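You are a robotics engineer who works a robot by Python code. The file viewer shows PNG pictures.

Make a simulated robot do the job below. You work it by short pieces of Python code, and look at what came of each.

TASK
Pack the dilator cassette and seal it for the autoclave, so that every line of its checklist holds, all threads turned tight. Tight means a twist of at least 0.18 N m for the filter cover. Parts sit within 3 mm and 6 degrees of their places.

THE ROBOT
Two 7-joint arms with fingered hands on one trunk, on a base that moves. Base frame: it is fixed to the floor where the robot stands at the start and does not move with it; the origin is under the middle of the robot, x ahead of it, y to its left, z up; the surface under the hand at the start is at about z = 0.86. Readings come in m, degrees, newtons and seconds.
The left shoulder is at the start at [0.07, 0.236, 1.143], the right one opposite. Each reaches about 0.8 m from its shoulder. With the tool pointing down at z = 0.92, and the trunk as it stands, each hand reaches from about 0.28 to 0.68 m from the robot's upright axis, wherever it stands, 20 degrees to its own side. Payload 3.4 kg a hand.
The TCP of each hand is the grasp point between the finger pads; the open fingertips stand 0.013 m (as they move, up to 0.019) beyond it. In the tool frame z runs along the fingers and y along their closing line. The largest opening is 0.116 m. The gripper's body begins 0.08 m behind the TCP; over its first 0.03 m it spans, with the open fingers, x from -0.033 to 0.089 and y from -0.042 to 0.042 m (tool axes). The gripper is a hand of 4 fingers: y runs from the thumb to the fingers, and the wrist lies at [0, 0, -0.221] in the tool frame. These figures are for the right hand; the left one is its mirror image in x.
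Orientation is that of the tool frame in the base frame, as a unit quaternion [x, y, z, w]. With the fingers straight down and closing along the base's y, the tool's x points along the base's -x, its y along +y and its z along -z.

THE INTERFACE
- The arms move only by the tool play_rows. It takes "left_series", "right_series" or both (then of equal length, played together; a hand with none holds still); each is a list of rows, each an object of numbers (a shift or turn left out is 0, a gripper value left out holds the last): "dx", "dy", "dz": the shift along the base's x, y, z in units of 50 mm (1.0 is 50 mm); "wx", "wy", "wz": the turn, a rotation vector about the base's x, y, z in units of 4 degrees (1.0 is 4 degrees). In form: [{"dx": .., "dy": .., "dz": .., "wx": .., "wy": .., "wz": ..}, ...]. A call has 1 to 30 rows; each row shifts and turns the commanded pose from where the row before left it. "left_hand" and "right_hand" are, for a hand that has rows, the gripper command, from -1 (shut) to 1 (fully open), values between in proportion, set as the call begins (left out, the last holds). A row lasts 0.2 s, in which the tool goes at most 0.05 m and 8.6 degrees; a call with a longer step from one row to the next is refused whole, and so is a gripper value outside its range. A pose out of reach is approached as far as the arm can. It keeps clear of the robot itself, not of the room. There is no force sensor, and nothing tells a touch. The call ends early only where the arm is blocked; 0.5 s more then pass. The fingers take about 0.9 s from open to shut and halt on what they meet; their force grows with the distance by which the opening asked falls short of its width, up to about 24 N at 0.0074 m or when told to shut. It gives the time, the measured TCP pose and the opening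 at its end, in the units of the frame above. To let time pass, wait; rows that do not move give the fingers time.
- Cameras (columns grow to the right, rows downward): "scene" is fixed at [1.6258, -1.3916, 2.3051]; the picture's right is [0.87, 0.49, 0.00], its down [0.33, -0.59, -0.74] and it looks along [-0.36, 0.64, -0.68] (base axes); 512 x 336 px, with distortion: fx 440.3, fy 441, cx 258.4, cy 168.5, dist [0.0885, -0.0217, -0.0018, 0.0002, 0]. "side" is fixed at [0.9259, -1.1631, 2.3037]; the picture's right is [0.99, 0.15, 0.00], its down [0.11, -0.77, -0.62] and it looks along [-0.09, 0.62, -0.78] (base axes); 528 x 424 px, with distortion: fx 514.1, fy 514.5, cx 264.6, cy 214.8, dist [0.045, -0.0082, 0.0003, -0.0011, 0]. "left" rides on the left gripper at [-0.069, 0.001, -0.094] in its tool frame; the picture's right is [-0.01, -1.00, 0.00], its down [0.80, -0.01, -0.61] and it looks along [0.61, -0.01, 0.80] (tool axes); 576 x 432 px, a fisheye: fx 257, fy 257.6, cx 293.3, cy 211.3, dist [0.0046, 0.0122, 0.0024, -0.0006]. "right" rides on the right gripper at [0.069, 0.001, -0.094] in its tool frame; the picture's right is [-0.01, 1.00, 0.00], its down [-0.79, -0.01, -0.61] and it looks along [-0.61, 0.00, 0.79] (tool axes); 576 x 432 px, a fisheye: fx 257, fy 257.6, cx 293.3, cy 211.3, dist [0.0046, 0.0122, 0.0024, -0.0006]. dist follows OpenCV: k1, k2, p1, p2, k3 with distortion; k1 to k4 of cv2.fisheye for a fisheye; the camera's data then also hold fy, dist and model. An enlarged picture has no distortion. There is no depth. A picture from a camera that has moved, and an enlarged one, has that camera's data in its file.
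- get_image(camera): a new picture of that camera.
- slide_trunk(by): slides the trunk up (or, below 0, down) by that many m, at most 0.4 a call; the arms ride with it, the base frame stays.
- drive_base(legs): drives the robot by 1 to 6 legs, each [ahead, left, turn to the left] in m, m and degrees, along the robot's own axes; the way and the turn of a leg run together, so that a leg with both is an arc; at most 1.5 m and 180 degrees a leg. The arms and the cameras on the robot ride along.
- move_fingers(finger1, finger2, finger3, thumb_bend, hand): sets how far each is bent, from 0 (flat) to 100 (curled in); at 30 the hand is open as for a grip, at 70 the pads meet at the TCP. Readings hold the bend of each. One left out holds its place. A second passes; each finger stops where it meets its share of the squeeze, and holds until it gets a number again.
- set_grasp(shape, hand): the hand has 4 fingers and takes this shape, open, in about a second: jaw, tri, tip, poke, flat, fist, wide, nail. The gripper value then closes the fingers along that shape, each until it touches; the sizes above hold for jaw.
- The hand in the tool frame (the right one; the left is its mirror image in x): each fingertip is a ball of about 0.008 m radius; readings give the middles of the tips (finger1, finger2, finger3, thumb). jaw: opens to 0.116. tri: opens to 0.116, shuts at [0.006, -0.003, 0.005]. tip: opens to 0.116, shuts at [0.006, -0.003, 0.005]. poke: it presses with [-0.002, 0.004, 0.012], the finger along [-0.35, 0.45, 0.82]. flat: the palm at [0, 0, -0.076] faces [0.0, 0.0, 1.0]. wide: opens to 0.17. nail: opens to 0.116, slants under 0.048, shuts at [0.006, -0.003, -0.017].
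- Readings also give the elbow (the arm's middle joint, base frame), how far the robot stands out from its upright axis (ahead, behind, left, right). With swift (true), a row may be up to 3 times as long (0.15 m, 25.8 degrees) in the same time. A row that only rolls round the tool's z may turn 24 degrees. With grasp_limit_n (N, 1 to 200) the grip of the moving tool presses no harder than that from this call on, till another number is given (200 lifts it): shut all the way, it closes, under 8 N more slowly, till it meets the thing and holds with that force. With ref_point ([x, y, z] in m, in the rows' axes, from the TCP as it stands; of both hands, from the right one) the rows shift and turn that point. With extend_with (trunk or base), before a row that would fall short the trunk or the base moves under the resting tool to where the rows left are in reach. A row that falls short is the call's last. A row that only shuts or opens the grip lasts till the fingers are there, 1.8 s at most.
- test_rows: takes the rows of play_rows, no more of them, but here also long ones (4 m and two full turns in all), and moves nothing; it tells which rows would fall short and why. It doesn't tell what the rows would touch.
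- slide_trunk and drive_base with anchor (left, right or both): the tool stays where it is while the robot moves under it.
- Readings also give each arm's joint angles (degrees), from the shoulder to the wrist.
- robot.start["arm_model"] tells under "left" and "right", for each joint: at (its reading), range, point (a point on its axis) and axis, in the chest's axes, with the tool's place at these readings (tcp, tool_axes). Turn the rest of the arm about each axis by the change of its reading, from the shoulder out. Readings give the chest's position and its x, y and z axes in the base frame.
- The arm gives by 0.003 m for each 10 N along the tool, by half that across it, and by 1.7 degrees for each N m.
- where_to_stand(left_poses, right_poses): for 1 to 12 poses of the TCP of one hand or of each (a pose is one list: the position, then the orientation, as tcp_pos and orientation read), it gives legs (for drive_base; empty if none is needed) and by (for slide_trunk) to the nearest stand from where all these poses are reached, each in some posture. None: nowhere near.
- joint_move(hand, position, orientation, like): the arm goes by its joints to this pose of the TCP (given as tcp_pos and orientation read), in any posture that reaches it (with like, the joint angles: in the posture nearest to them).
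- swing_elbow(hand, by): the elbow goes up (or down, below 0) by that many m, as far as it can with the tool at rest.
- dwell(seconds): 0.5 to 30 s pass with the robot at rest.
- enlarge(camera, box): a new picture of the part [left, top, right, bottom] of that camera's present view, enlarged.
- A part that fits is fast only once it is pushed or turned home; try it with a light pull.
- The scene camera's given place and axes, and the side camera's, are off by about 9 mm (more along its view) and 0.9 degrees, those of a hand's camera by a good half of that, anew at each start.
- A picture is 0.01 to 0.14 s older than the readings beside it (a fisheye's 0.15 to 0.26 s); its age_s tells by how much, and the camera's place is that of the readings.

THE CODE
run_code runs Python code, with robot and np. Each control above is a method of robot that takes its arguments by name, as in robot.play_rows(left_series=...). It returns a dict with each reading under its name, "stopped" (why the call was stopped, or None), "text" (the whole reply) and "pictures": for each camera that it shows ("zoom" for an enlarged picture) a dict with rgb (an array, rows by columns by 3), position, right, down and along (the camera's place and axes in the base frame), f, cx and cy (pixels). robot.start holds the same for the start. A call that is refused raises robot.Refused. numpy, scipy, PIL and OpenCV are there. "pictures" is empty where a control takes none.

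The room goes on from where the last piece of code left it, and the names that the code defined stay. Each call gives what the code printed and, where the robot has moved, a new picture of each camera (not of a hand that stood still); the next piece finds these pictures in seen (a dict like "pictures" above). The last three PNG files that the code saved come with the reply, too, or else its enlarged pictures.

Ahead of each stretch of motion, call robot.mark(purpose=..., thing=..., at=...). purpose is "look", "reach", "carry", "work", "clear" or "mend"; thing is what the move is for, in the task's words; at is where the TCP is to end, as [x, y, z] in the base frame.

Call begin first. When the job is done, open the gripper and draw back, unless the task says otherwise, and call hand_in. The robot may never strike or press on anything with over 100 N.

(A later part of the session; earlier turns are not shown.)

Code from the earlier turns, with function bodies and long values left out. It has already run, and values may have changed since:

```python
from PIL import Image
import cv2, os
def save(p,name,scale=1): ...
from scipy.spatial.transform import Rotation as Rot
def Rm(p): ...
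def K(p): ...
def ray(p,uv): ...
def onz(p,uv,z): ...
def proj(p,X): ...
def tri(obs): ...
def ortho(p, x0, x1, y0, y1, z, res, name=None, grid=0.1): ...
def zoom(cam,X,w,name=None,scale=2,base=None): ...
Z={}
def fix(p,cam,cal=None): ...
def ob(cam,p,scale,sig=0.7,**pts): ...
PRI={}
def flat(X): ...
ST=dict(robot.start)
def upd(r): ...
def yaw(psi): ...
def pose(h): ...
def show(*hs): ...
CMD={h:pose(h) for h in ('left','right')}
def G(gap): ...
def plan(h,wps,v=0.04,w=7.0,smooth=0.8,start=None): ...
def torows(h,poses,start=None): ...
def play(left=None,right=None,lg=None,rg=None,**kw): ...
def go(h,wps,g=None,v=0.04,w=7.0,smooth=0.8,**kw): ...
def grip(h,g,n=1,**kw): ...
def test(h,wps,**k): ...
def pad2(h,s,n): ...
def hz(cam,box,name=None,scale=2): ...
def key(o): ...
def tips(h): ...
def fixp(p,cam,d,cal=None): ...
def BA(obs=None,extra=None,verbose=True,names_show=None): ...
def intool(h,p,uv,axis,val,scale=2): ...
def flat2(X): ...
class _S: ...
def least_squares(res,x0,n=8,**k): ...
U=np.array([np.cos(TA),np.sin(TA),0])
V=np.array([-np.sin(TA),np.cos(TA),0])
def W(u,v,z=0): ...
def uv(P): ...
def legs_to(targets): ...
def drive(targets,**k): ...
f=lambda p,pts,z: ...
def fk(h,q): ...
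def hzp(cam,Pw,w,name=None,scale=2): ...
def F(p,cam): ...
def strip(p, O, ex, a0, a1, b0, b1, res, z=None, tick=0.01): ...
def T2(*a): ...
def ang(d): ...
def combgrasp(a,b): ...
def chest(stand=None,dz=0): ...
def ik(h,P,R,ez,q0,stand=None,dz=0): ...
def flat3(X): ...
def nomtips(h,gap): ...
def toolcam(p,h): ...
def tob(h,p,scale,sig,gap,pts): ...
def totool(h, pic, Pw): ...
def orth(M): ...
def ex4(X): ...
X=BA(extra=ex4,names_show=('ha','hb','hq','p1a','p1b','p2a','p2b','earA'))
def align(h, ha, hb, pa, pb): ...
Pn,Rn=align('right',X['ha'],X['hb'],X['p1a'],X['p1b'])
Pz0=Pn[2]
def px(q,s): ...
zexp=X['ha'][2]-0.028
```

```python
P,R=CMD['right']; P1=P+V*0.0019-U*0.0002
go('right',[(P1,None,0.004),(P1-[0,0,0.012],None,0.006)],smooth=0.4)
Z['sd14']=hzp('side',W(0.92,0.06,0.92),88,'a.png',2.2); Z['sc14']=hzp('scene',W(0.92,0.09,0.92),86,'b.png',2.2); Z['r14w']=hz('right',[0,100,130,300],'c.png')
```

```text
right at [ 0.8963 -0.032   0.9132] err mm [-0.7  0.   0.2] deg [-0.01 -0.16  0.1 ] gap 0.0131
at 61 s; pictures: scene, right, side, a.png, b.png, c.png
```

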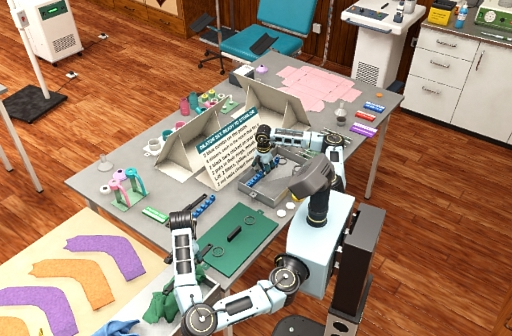

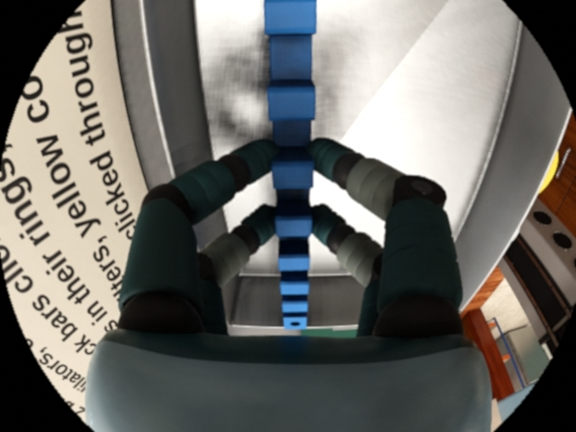

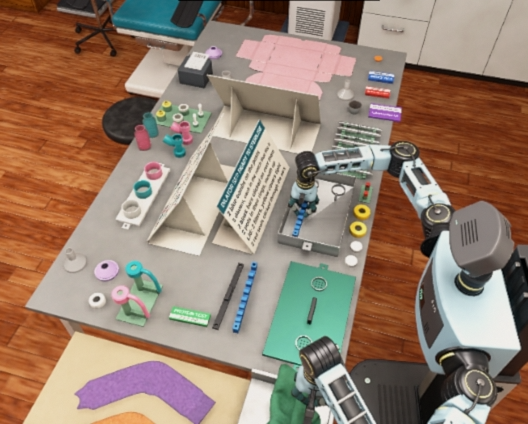

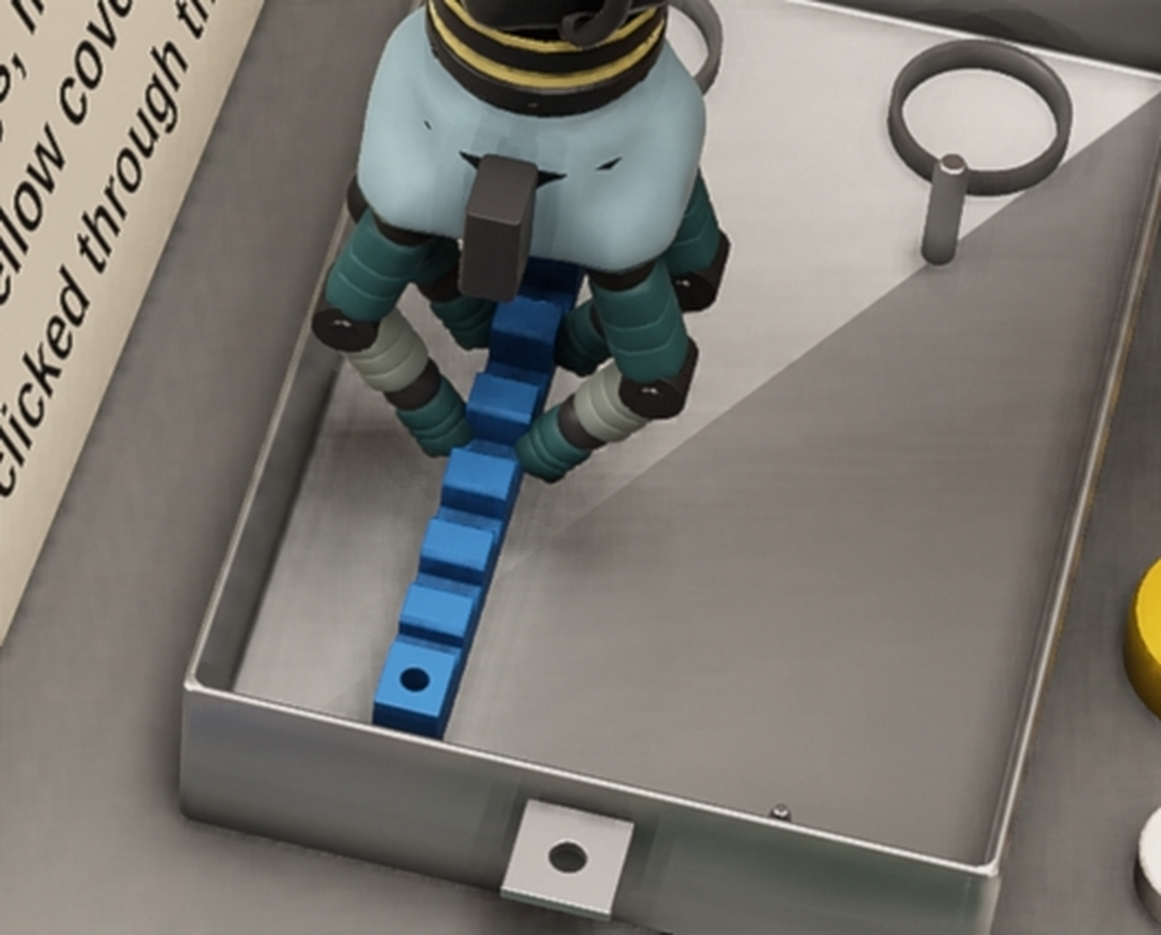

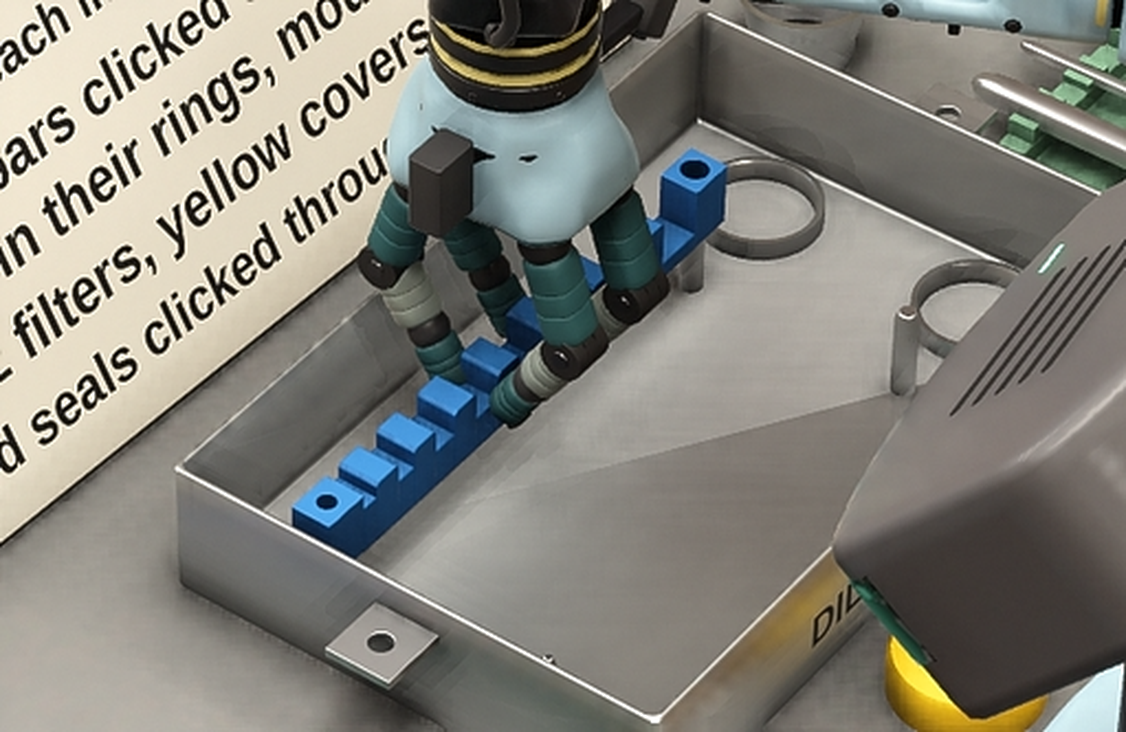

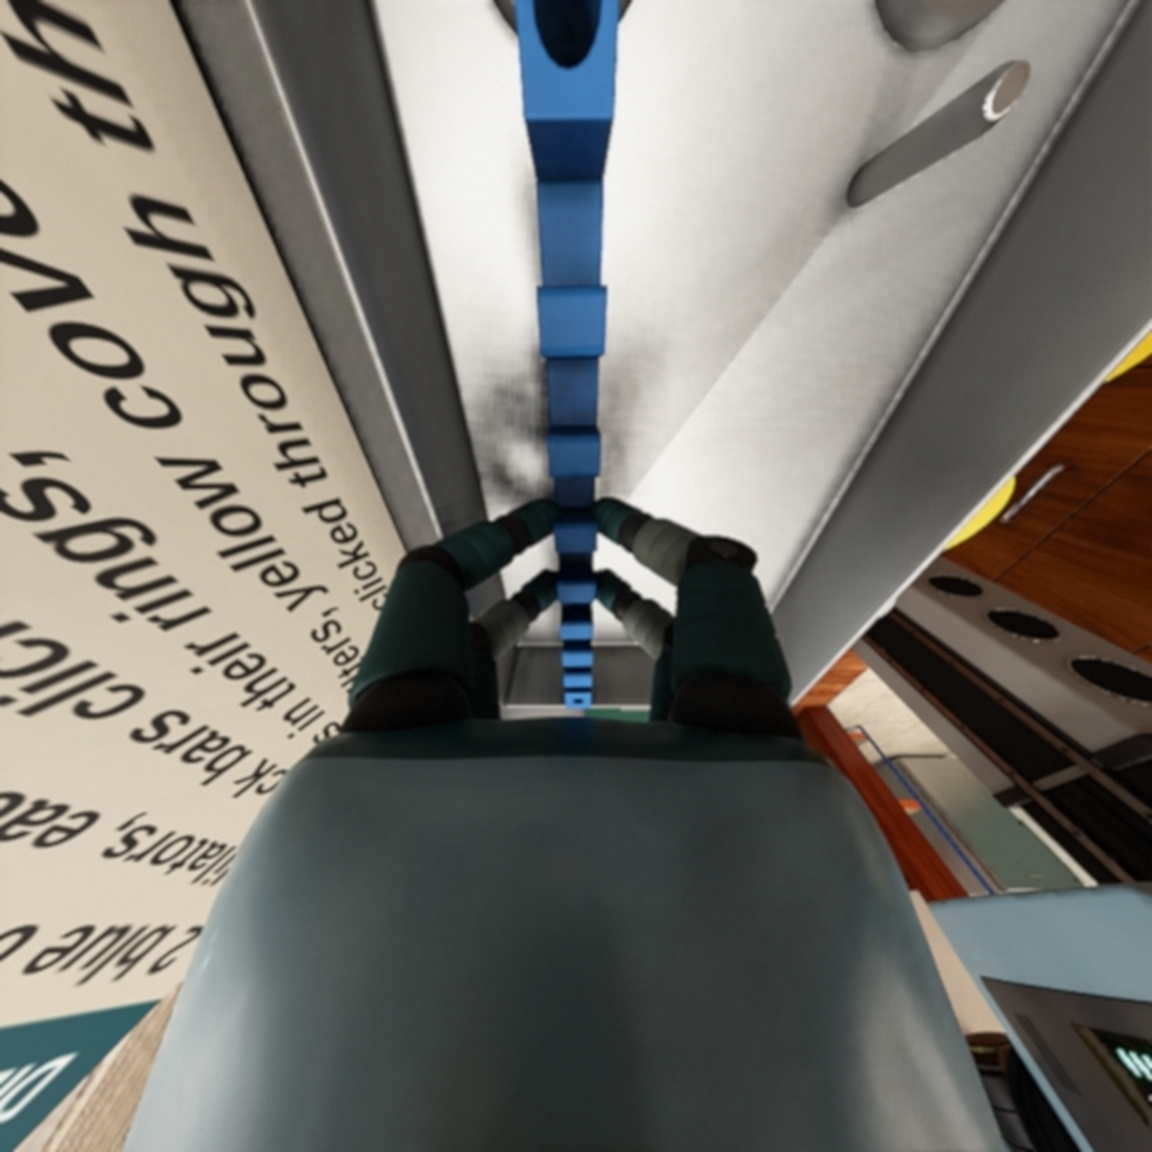

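```python
P,R=CMD['right']; P2=P.copy(); P2[2]=Pz0-0.0700
go('right',[(P2,None,0.010)],smooth=0.6)
Z['sd15']=hzp('side',W(0.92,0.06,0.92),88,'a.png',2.2); Z['sc15']=hzp('scene',W(0.92,0.09,0.92),86,'b.png',2.2); Z['r15w']=hz('right',[0,100,130,300],'c.png')
```

```text
right at [ 0.8976 -0.0325  0.8832] err mm [ 0.6 -0.5  0.2] deg [-0.1  -0.24  0.1 ] gap 0.0131
at 62 s; pictures: scene, right, side, a.png, b.png, c.png
```

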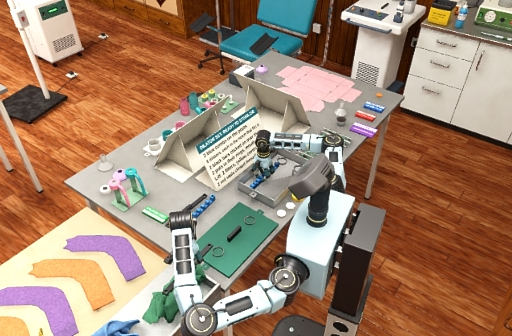

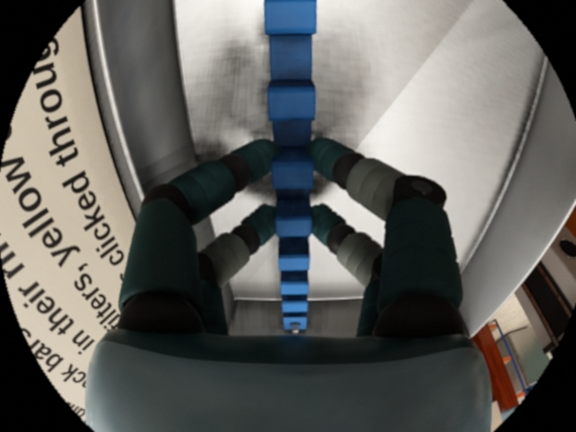

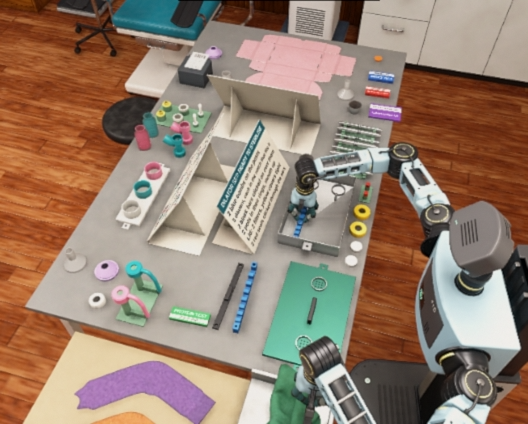

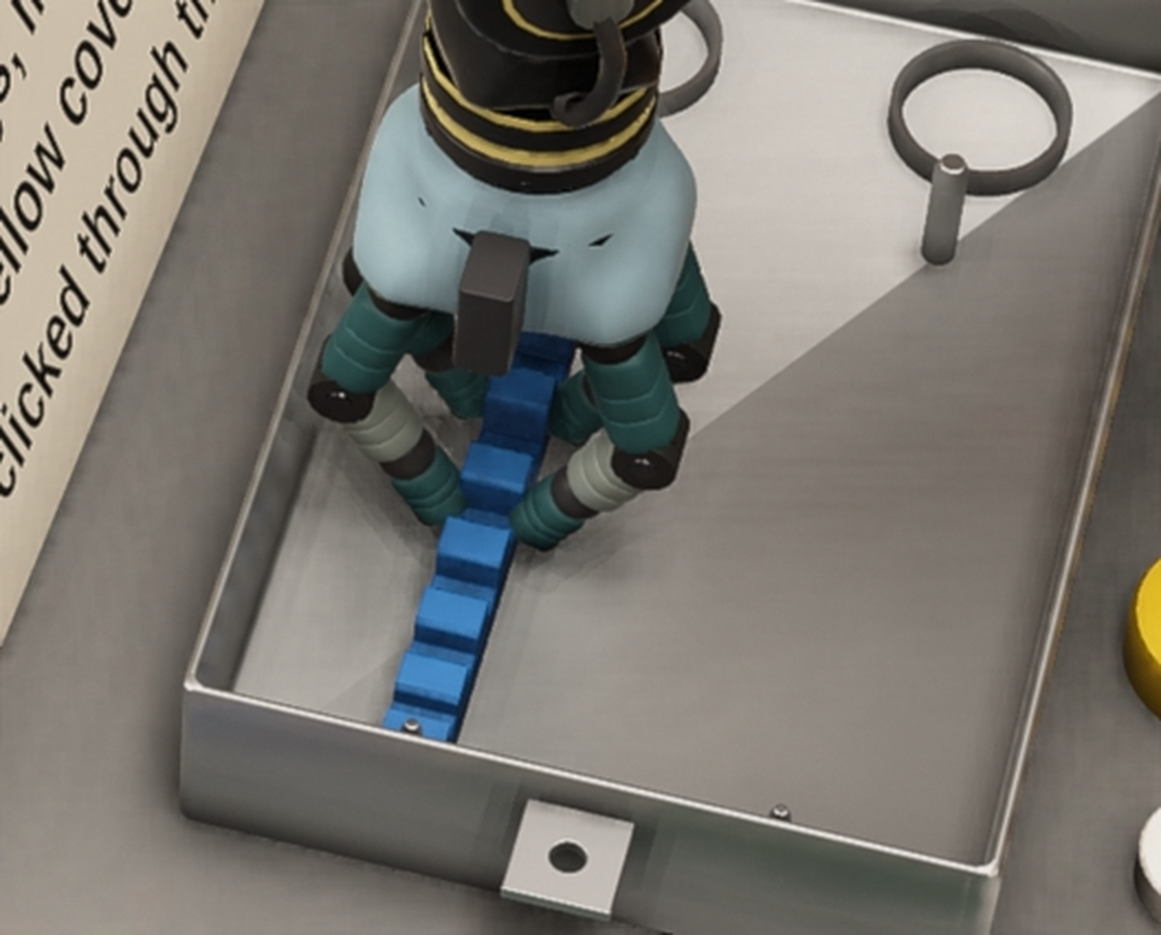

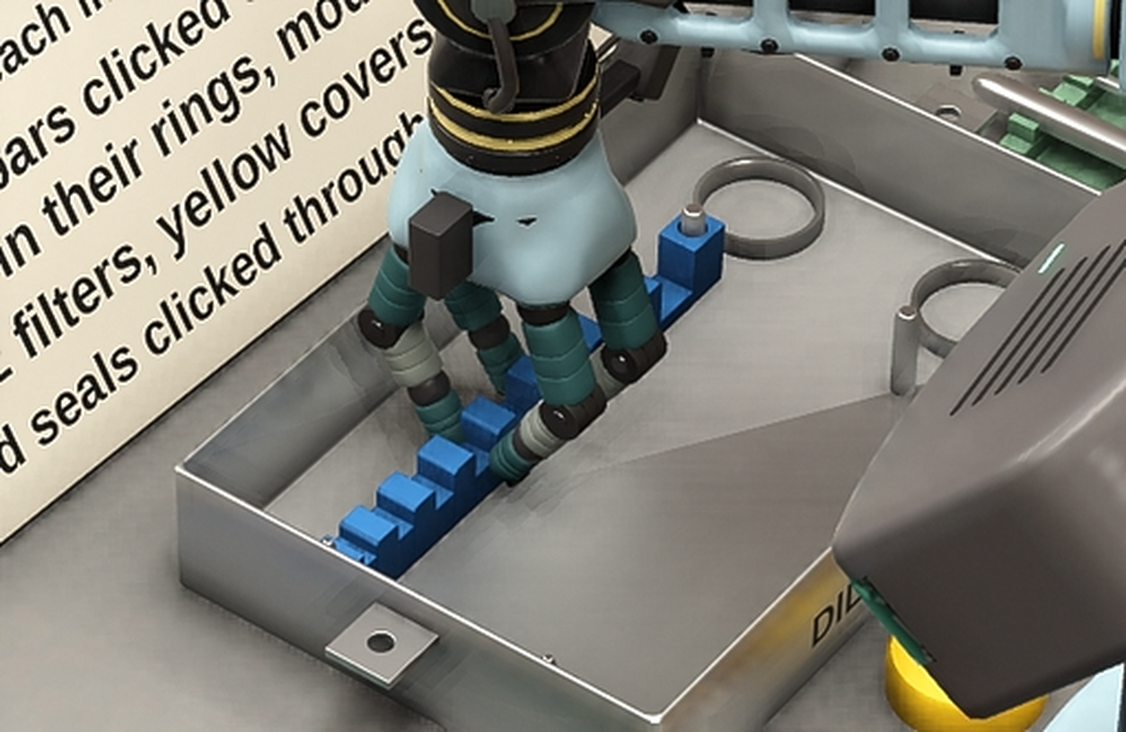

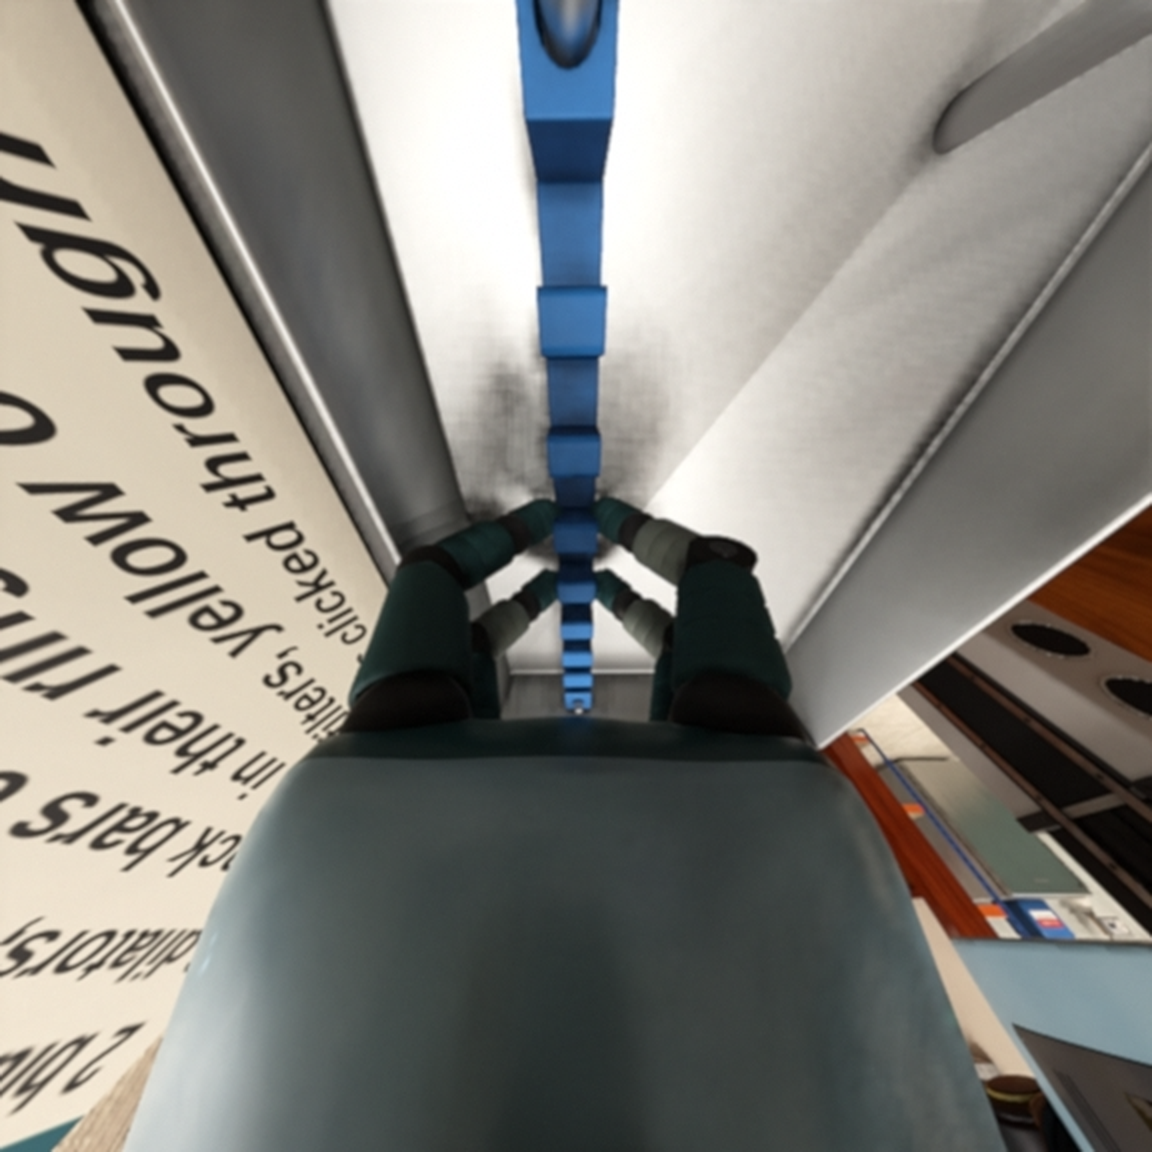

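```python
def track(p0,p1,q,s,r=14):
    # subpixel shift of the patch round q (in the shown picture, scale s) from picture p0 to p1
    u_,v_=px(q,s); u0,v0=int(round(u_)),int(round(v_))
    g0=cv2.cvtColor(p0['rgb'],cv2.COLOR_RGB2GRAY).astype(np.float32); g1=cv2.cvtColor(p1['rgb'],cv2.COLOR_RGB2GRAY).astype(np.float32)
    t=g0[v0-r:v0+r+1,u0-r:u0+r+1]; m=cv2.matchTemplate(g1,t,cv2.TM_CCOEFF_NORMED); _,sc_,_,(x,y)=cv2.minMaxLoc(m)
    dx=(m[y,x-1]-m[y,x+1])/(2*(m[y,x-1]-2*m[y,x]+m[y,x+1])); dy=(m[y-1,x]-m[y+1,x])/(2*(m[y-1,x]-2*m[y,x]+m[y+1,x]))
    return np.array([x+dx+r-u0,y+dy+r-v0]),sc_
robot.mark(purpose='work',thing='blue comb',at=[float(x) for x in P2-[0,0,0.002]])
go('right',[(P2-[0,0,0.002],None,0.004)],smooth=0.3)
a=hzp('scene',W(0.92,0.09,0.92),86)
print('comb moved px',track(Z['sc15'],a,(372,530),2.2,10),track(Z['sc15'],a,(690,262),2.2,10),'hand',track(Z['sc15'],a,(440,245),2.2))
c1,Rg1=combgrasp('c1a','c1b')
robot.mark(purpose='clear',thing='blue comb',at=[float(P2[0]),float(P2[1]),0.95])
grip('right',G(0.021))
wps=[(P2+[0,0,0.065],None,0.03),(np.array([c1[0],c1[1],0.96])+V*0.04+U*0.01,Rg1),([c1[0],c1[1],0.915],Rg1,0.03)]
r=test('right',wps)
if 'every row' in r['text']:
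    robot.mark(purpose='reach',thing='second blue comb',at=[float(c1[0]),float(c1[1]),0.882])
    go('right',wps); show('right')
    Z['r16w']=hz('right',[0,100,130,300],'a.png'); Z['r16']=hz('right',[143,40,443,340],'b.png'); Z['sc16']=hzp('scene',W(0.92,0.09,0.92),86,'c.png',2.2)
```

```text
right at [ 0.8977 -0.0325  0.8831] err mm [ 0.7 -0.5  2.1] deg [-0.01 -0.16  0.1 ] gap 0.0132
comb moved px (array([-0.0498,  0.2132], dtype=float32), 0.9861895442008972) (array([0.0518, 0.8441], dtype=float32), 0.9889247417449951) hand (array([0.123 , 0.8759], dtype=float32), 0.9697204828262329)
  right at [ 0.8965 -0.0319  0.8807] err mm [-0.5  0.1 -0.3] deg [-0.01 -0.16  0.1 ] gap 0.0196
every row is in reach
right fingertips at the last pose, as now bent (base frame): [[0.77, -0.356, 0.909], [0.767, -0.394, 0.909], [0.733, -0.392, 0.909], [0.737, -0.354, 0.91]]
  right at [ 0.7501 -0.3737  0.9152] err mm [-1.3  0.9  0.2] deg [-0.17 -0.16  0.01] gap 0.0215
right [ 0.7501 -0.3737  0.9152] ypr [-94.62  -0.16   0.17] gap 0.0215 q [85.3, 9.6, -78.2, 42.7, -101.1, 93.9, 40.8] elbow [1.0152, -0.2157, 1.1232]
base [1.3773, -0.4498, -176.0] chest [1.3728, -0.4477, 1.1396] t 67.9
at 68 s; pictures: scene, right, side, a.png, b.png, c.png
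```

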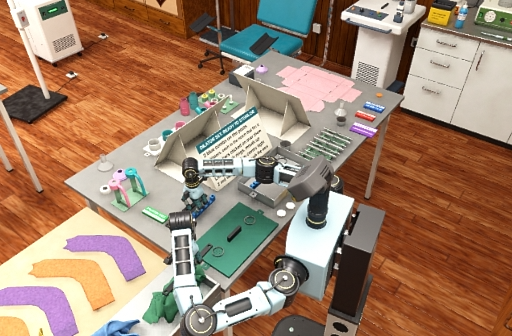

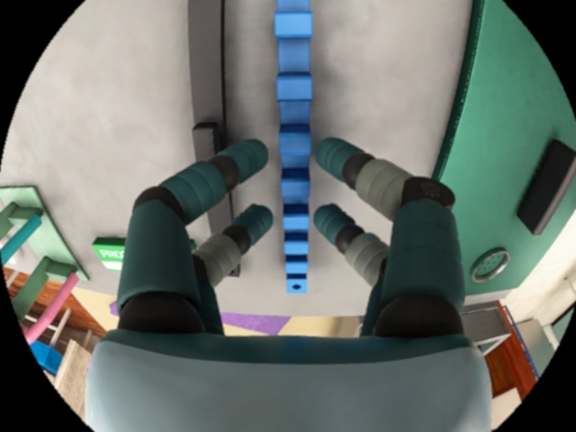

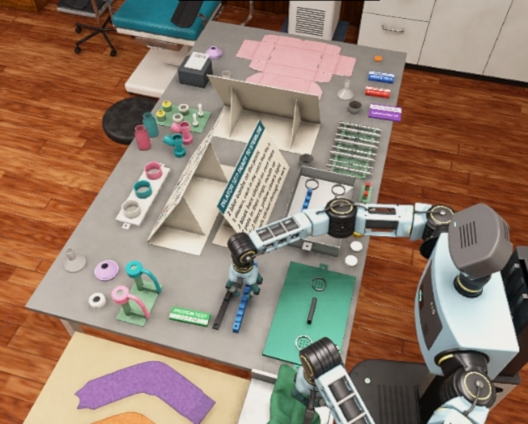

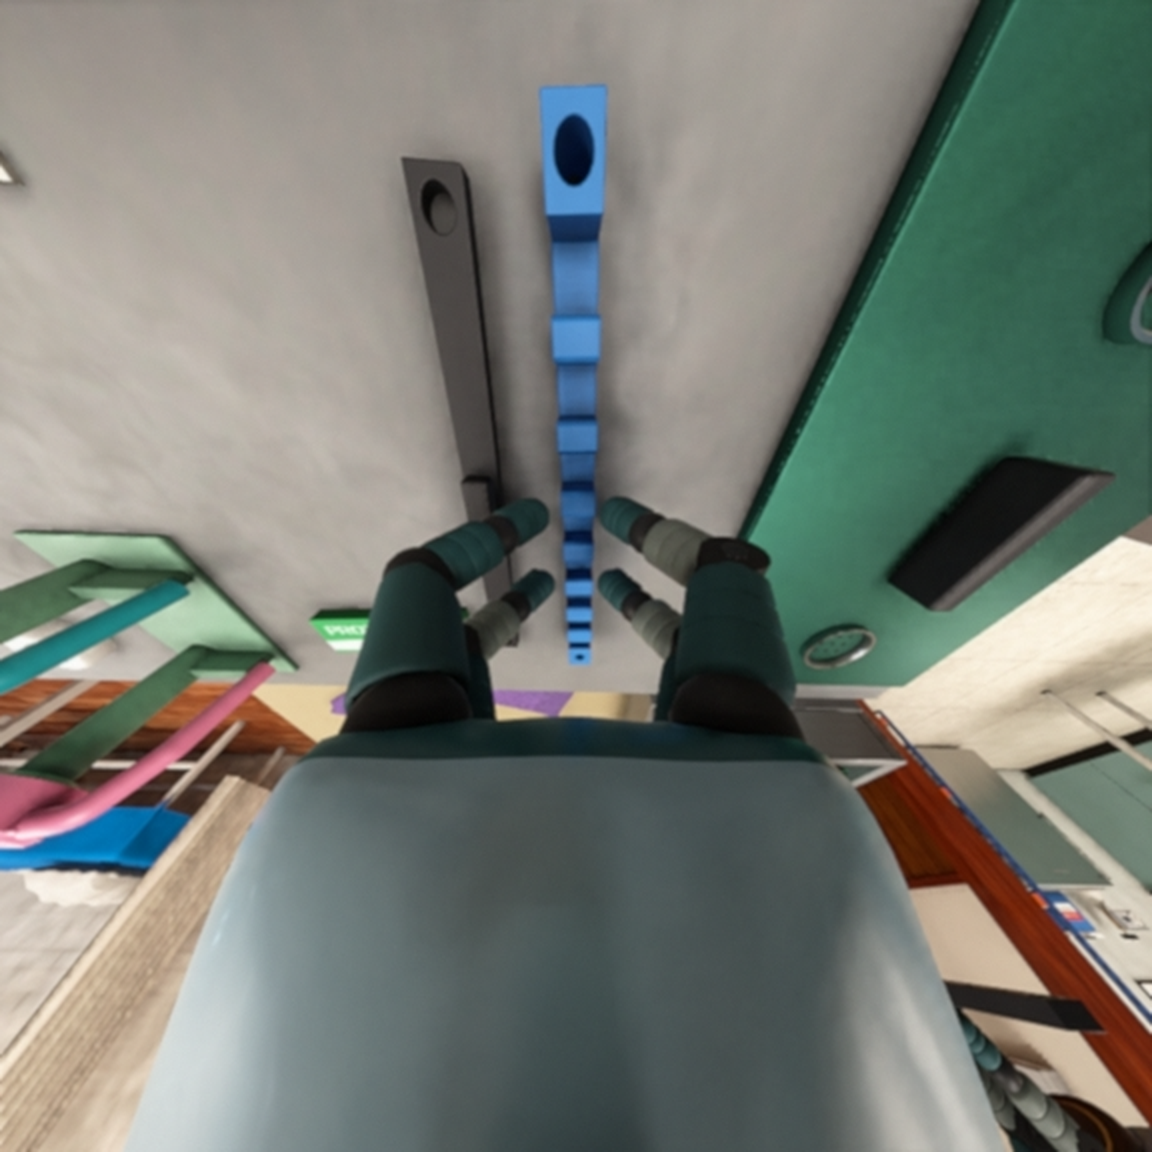

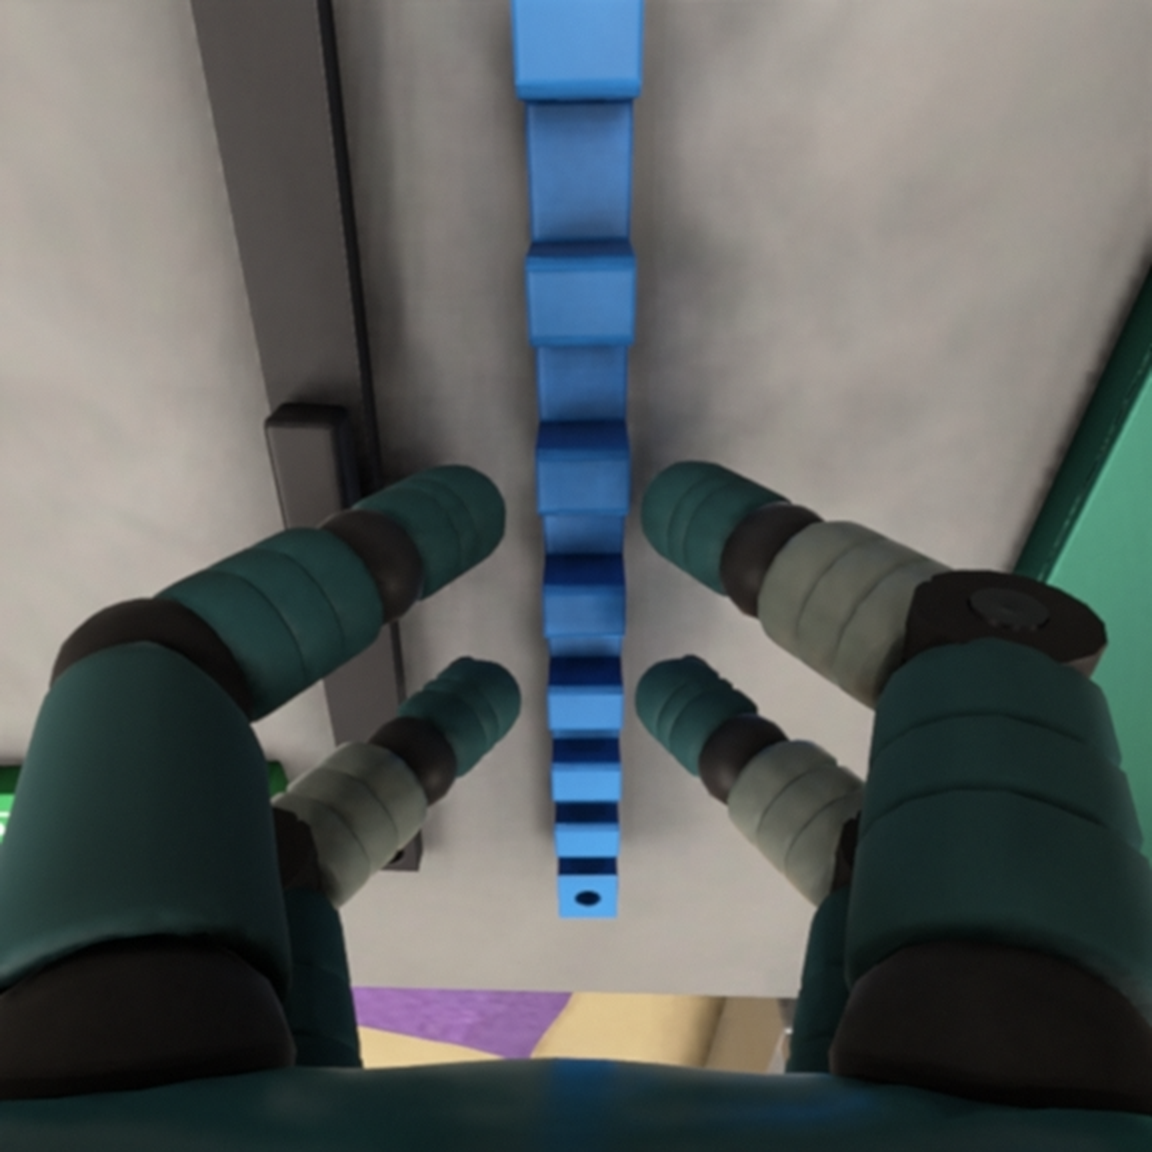

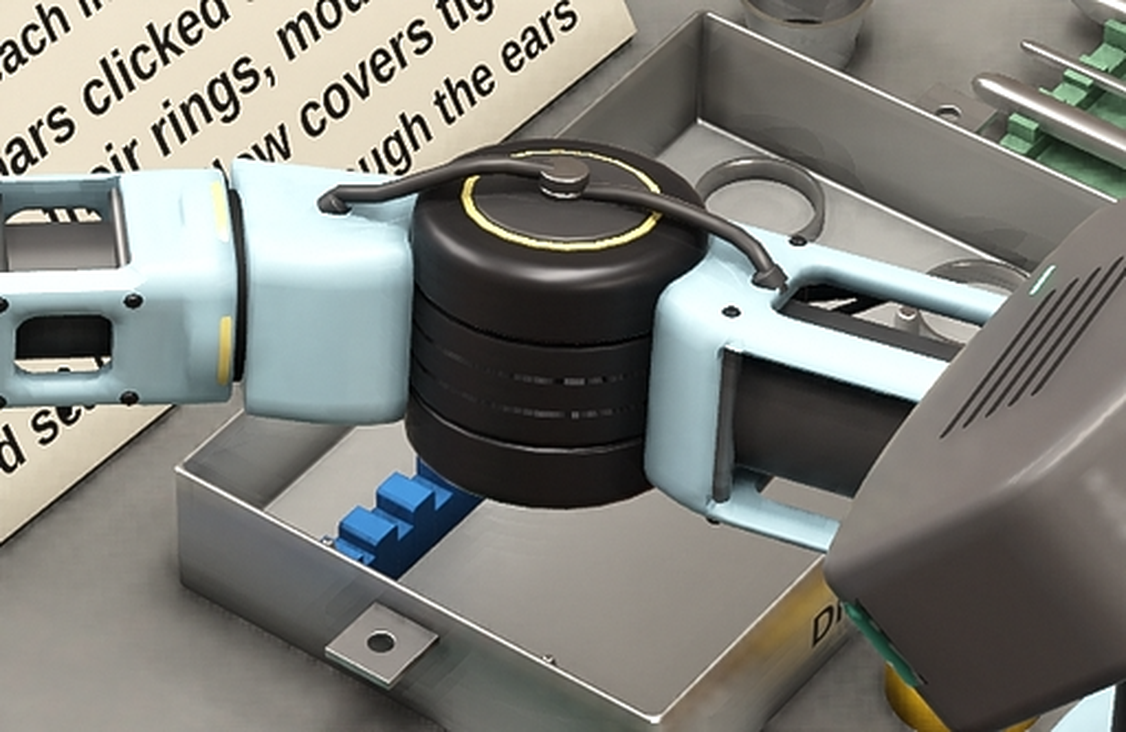

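```python
def tray(h,p,q,s=2):
    b=fix(toolcam(p,h),h); return b['position'],ray(b,px(q,s))[0]
def onplane(h,p,q,zt,s=2):
    o,d=tray(h,p,q,s); return o+d*(zt-o[2])/d[2]
def bylength(h,pa,qa,pb,qb,L):
    a,b=onplane(h,pa,qa,0),onplane(h,pb,qb,0); o=tray(h,pa,qa)[0]; k=L/np.linalg.norm(a-b)
    return o+(a-o)*k,o+(b-o)*k
a,b=bylength('right',Z['r16'],(588,898),Z['r16w'],(574,150),0.2235); print(a,b)
a0,b0=bylength('right',Z['r10'],(589,901),Z['r10w'],(574,168),0.2235); print('first comb was',a0,b0)
P,R=CMD['right']; m=(a+b)/2; m0=(a0+b0)/2
off=m-m0+np.array([-0.003,0.001,0.0335]); print(off)
da=np.degrees(np.arctan2(b[1]-a[1],b[0]-a[0]))
tg=P+R.apply(off); Rg=R*Rot.from_euler('z',da,degrees=True); print(da)
robot.mark(purpose='reach',thing='second blue comb',at=[float(x) for x in tg])
go('right',[(tg,Rg)],v=0.018,g=G(0.027))
grip('right',-1)
Z['r17w']=hz('right',[0,100,130,300]); 
P,R=CMD['right']
e=X['p2b']-X['p2a']; Rc=yaw(ang(e)+180); pc=(X['p2a']+X['p2b'])/2
t1=pc-U*0.02-V*0.003; t1[2]=0.950
wps=[(P+[0,0,0.05],None,0.025),(P+U*0.03+V*0.05+[0,0,0.09],None),(t1-V*0.04-U*0.015+[0,0,0.012],Rc),(t1,Rc,0.03)]
r=test('right',wps)
if 'every row' in r['text'] and 0.011<ST['right_finger_gap']<0.018:
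    robot.mark(purpose='carry',thing='second blue comb',at=[float(pc[0]),float(pc[1]),0.883])
    go('right',wps); show('right')
    Z['r18w']=hz('right',[0,100,130,300],'a.png'); Z['r18']=hz('right',[233,230,353,340],'b.png')
    Z['sd18']=hzp('side',W(0.96,0.06,0.92),88,'c.png',2.2); Z['sc18']=hzp('scene',W(0.96,0.09,0.92),86)
```

```text
[-0.1101  0.0013  0.0278] [0.1134 0.0006 0.0278]
first comb was [-0.1126  0.0016  0.0286] [0.1109 0.0006 0.0286]
[-0.0005  0.0009  0.0327]
-0.17442040314291352
  right at [ 0.7535 -0.374   0.8842] err mm [1.3 1.2 1.9] deg [-0.09 -0.24 -0.16] gap 0.0259
  right at [ 0.7535 -0.374   0.8842] err mm [1.3 1.2 1.9] deg [-0.25 -0.23 -0.16] gap 0.013
every row is in reach
right fingertips at the last pose, as now bent (base frame): [[0.985, -0.024, 0.947], [0.983, -0.062, 0.945], [0.957, -0.059, 0.946], [0.964, -0.021, 0.948]]
  right at [ 0.9695 -0.0423  0.9517] err mm [-1.6 -0.7  1.7] deg [ 0.24 -0.1   0.08] gap 0.0124
right [ 0.9695 -0.0423  0.9517] ypr [-97.54   0.25   0.06] gap 0.0124 q [74.6, 93.4, -69.1, 113.9, -87.2, 94.7, 32.3] elbow [1.2593, 0.0545, 1.1448]
base [1.3773, -0.4498, -176.0] chest [1.3733, -0.4456, 1.1398] t 74.4
at 74 s; pictures: scene, right, side, a.png, b.png, c.png
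```

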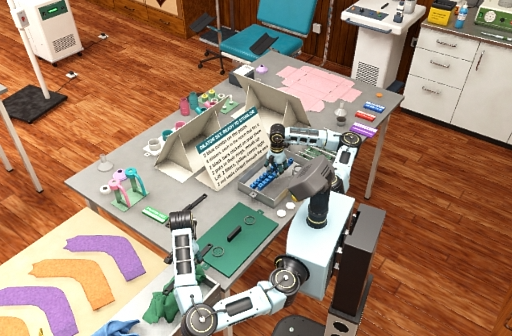

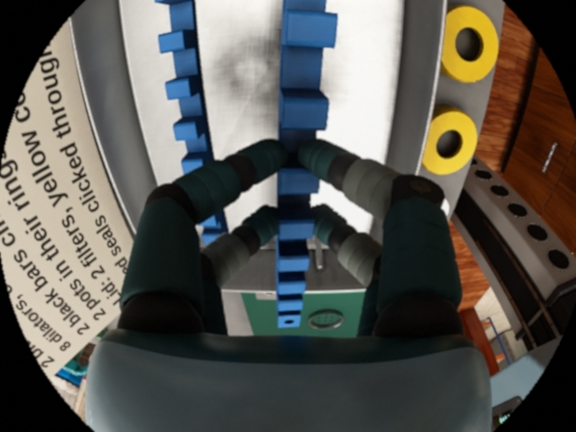

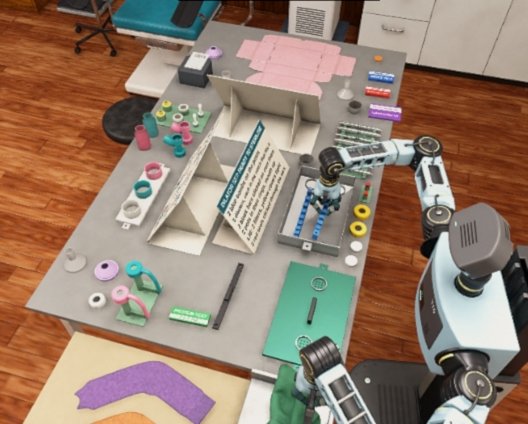

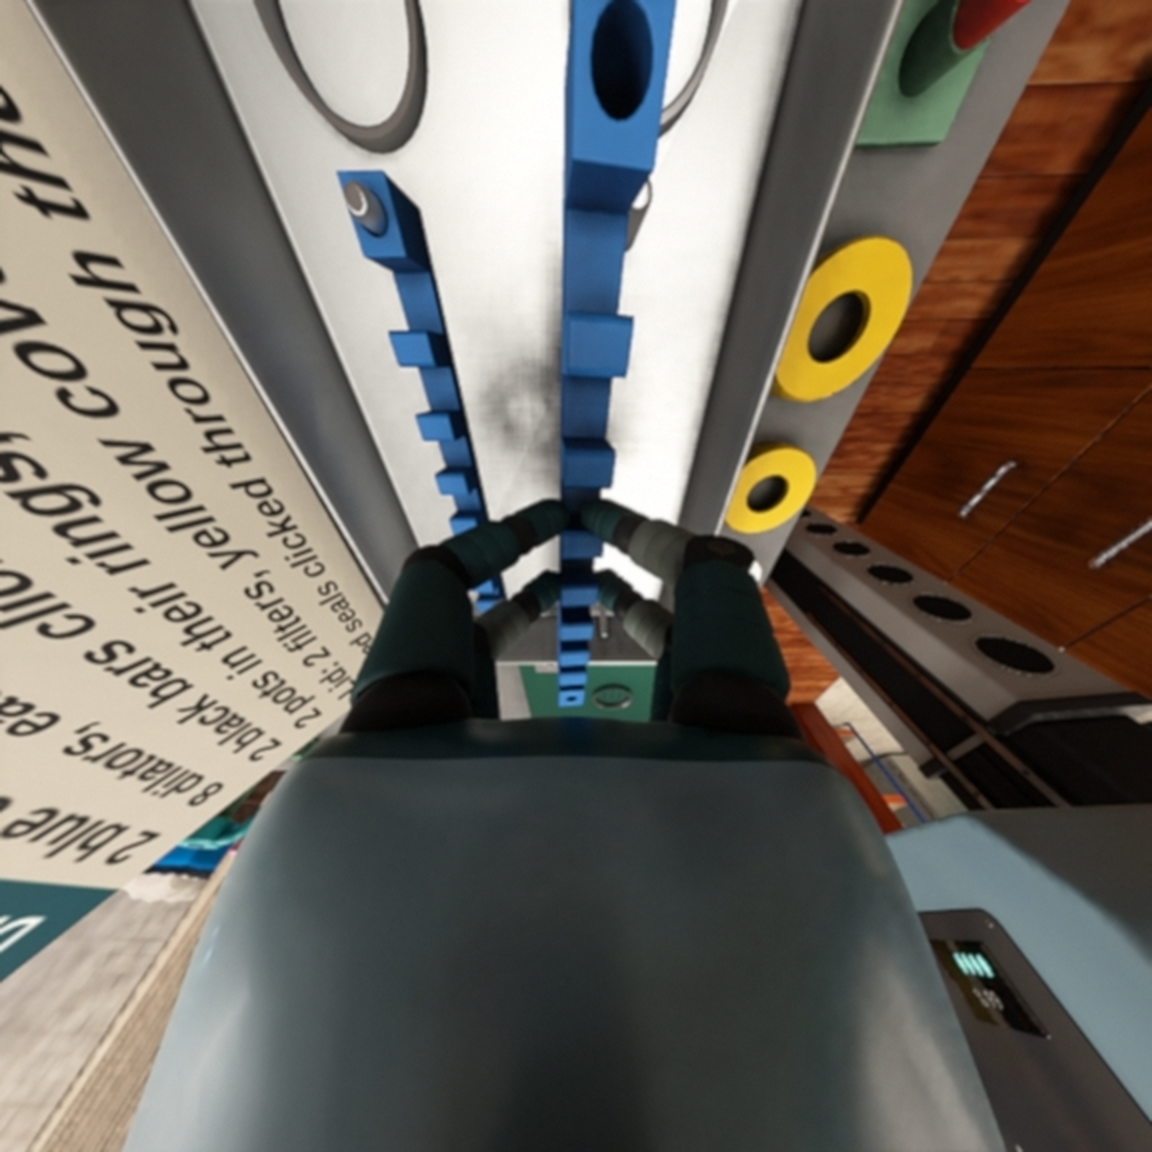

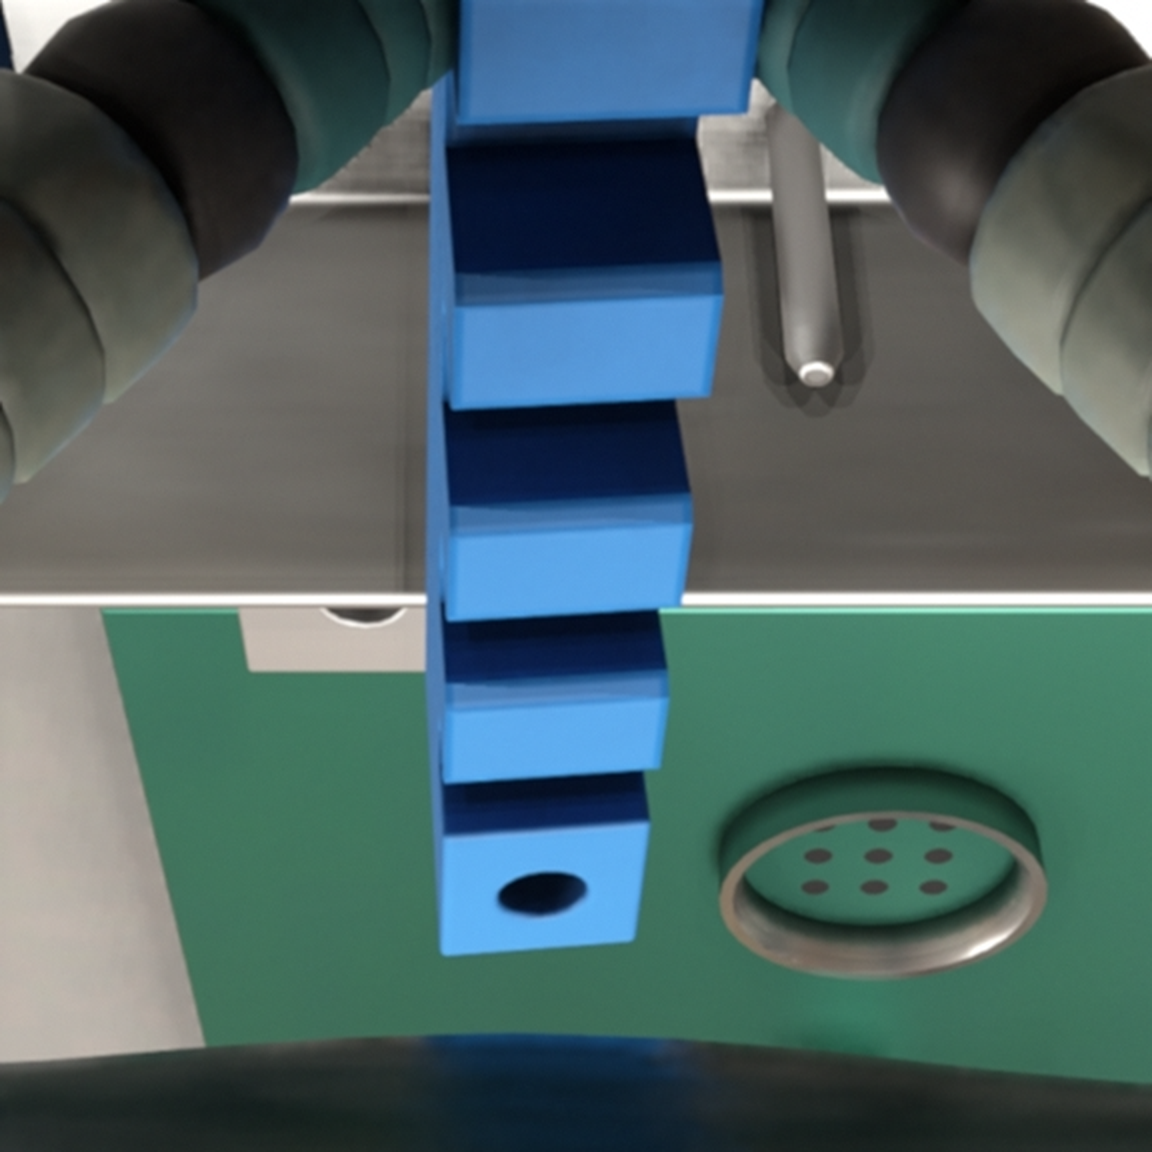

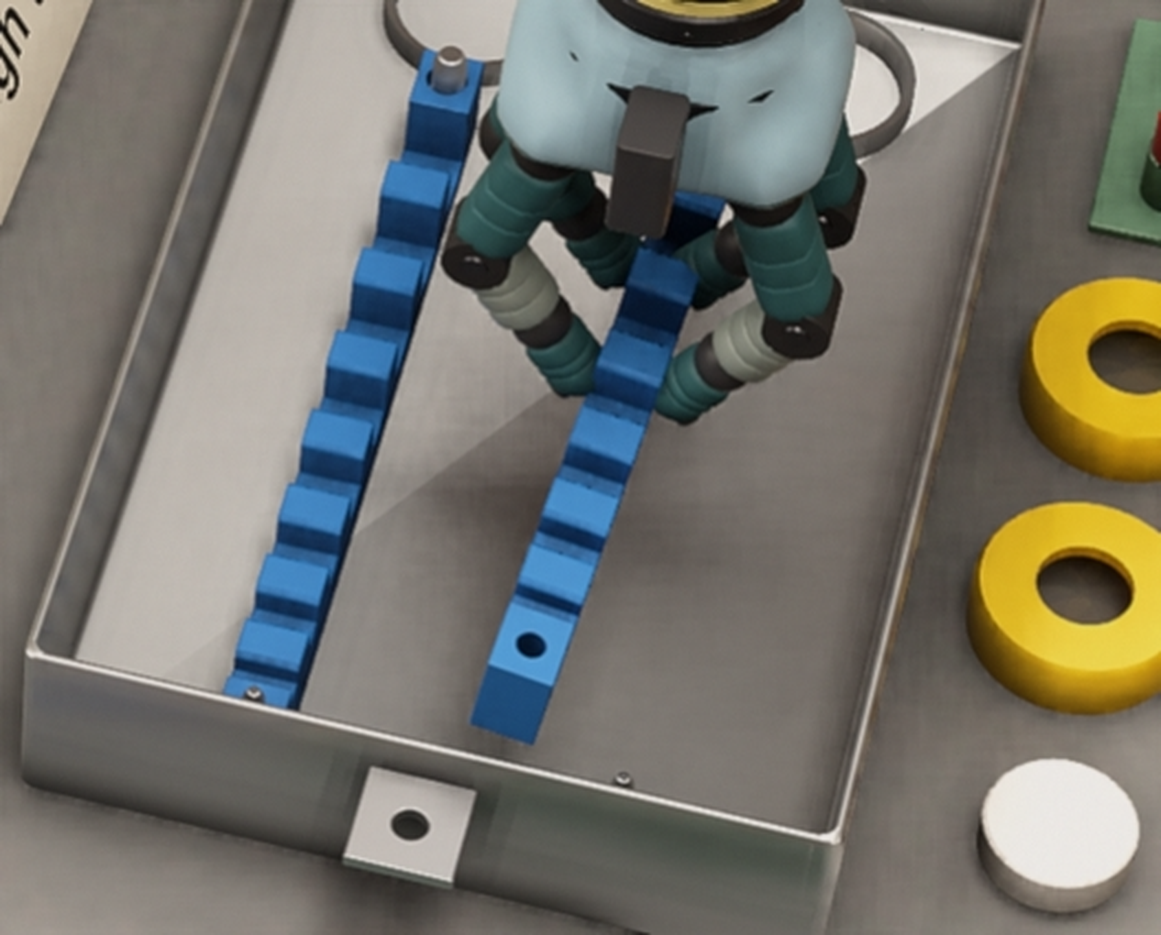

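```python
def crop(p,q,s,half,name,mag=8):
    u_,v_=px(q,s); x0,y0=int(u_-half),int(v_-half); im=Image.fromarray(p['rgb']).crop((x0,y0,x0+2*half,y0+2*half)).resize((2*half*mag,)*2,Image.BICUBIC); im.save(name); print(name,'origin',x0,y0,'mag',mag); return x0,y0
o1=crop(Z['sd18'],(520,680),2.2,50,'a.png',10)
save(Z['sc18'],'b.png',2.2)
save(Z['r17w'],'c.png',2)
```

```text
a.png origin 186 258 mag 10
at 74 s; pictures: a.png, b.png, c.png
```

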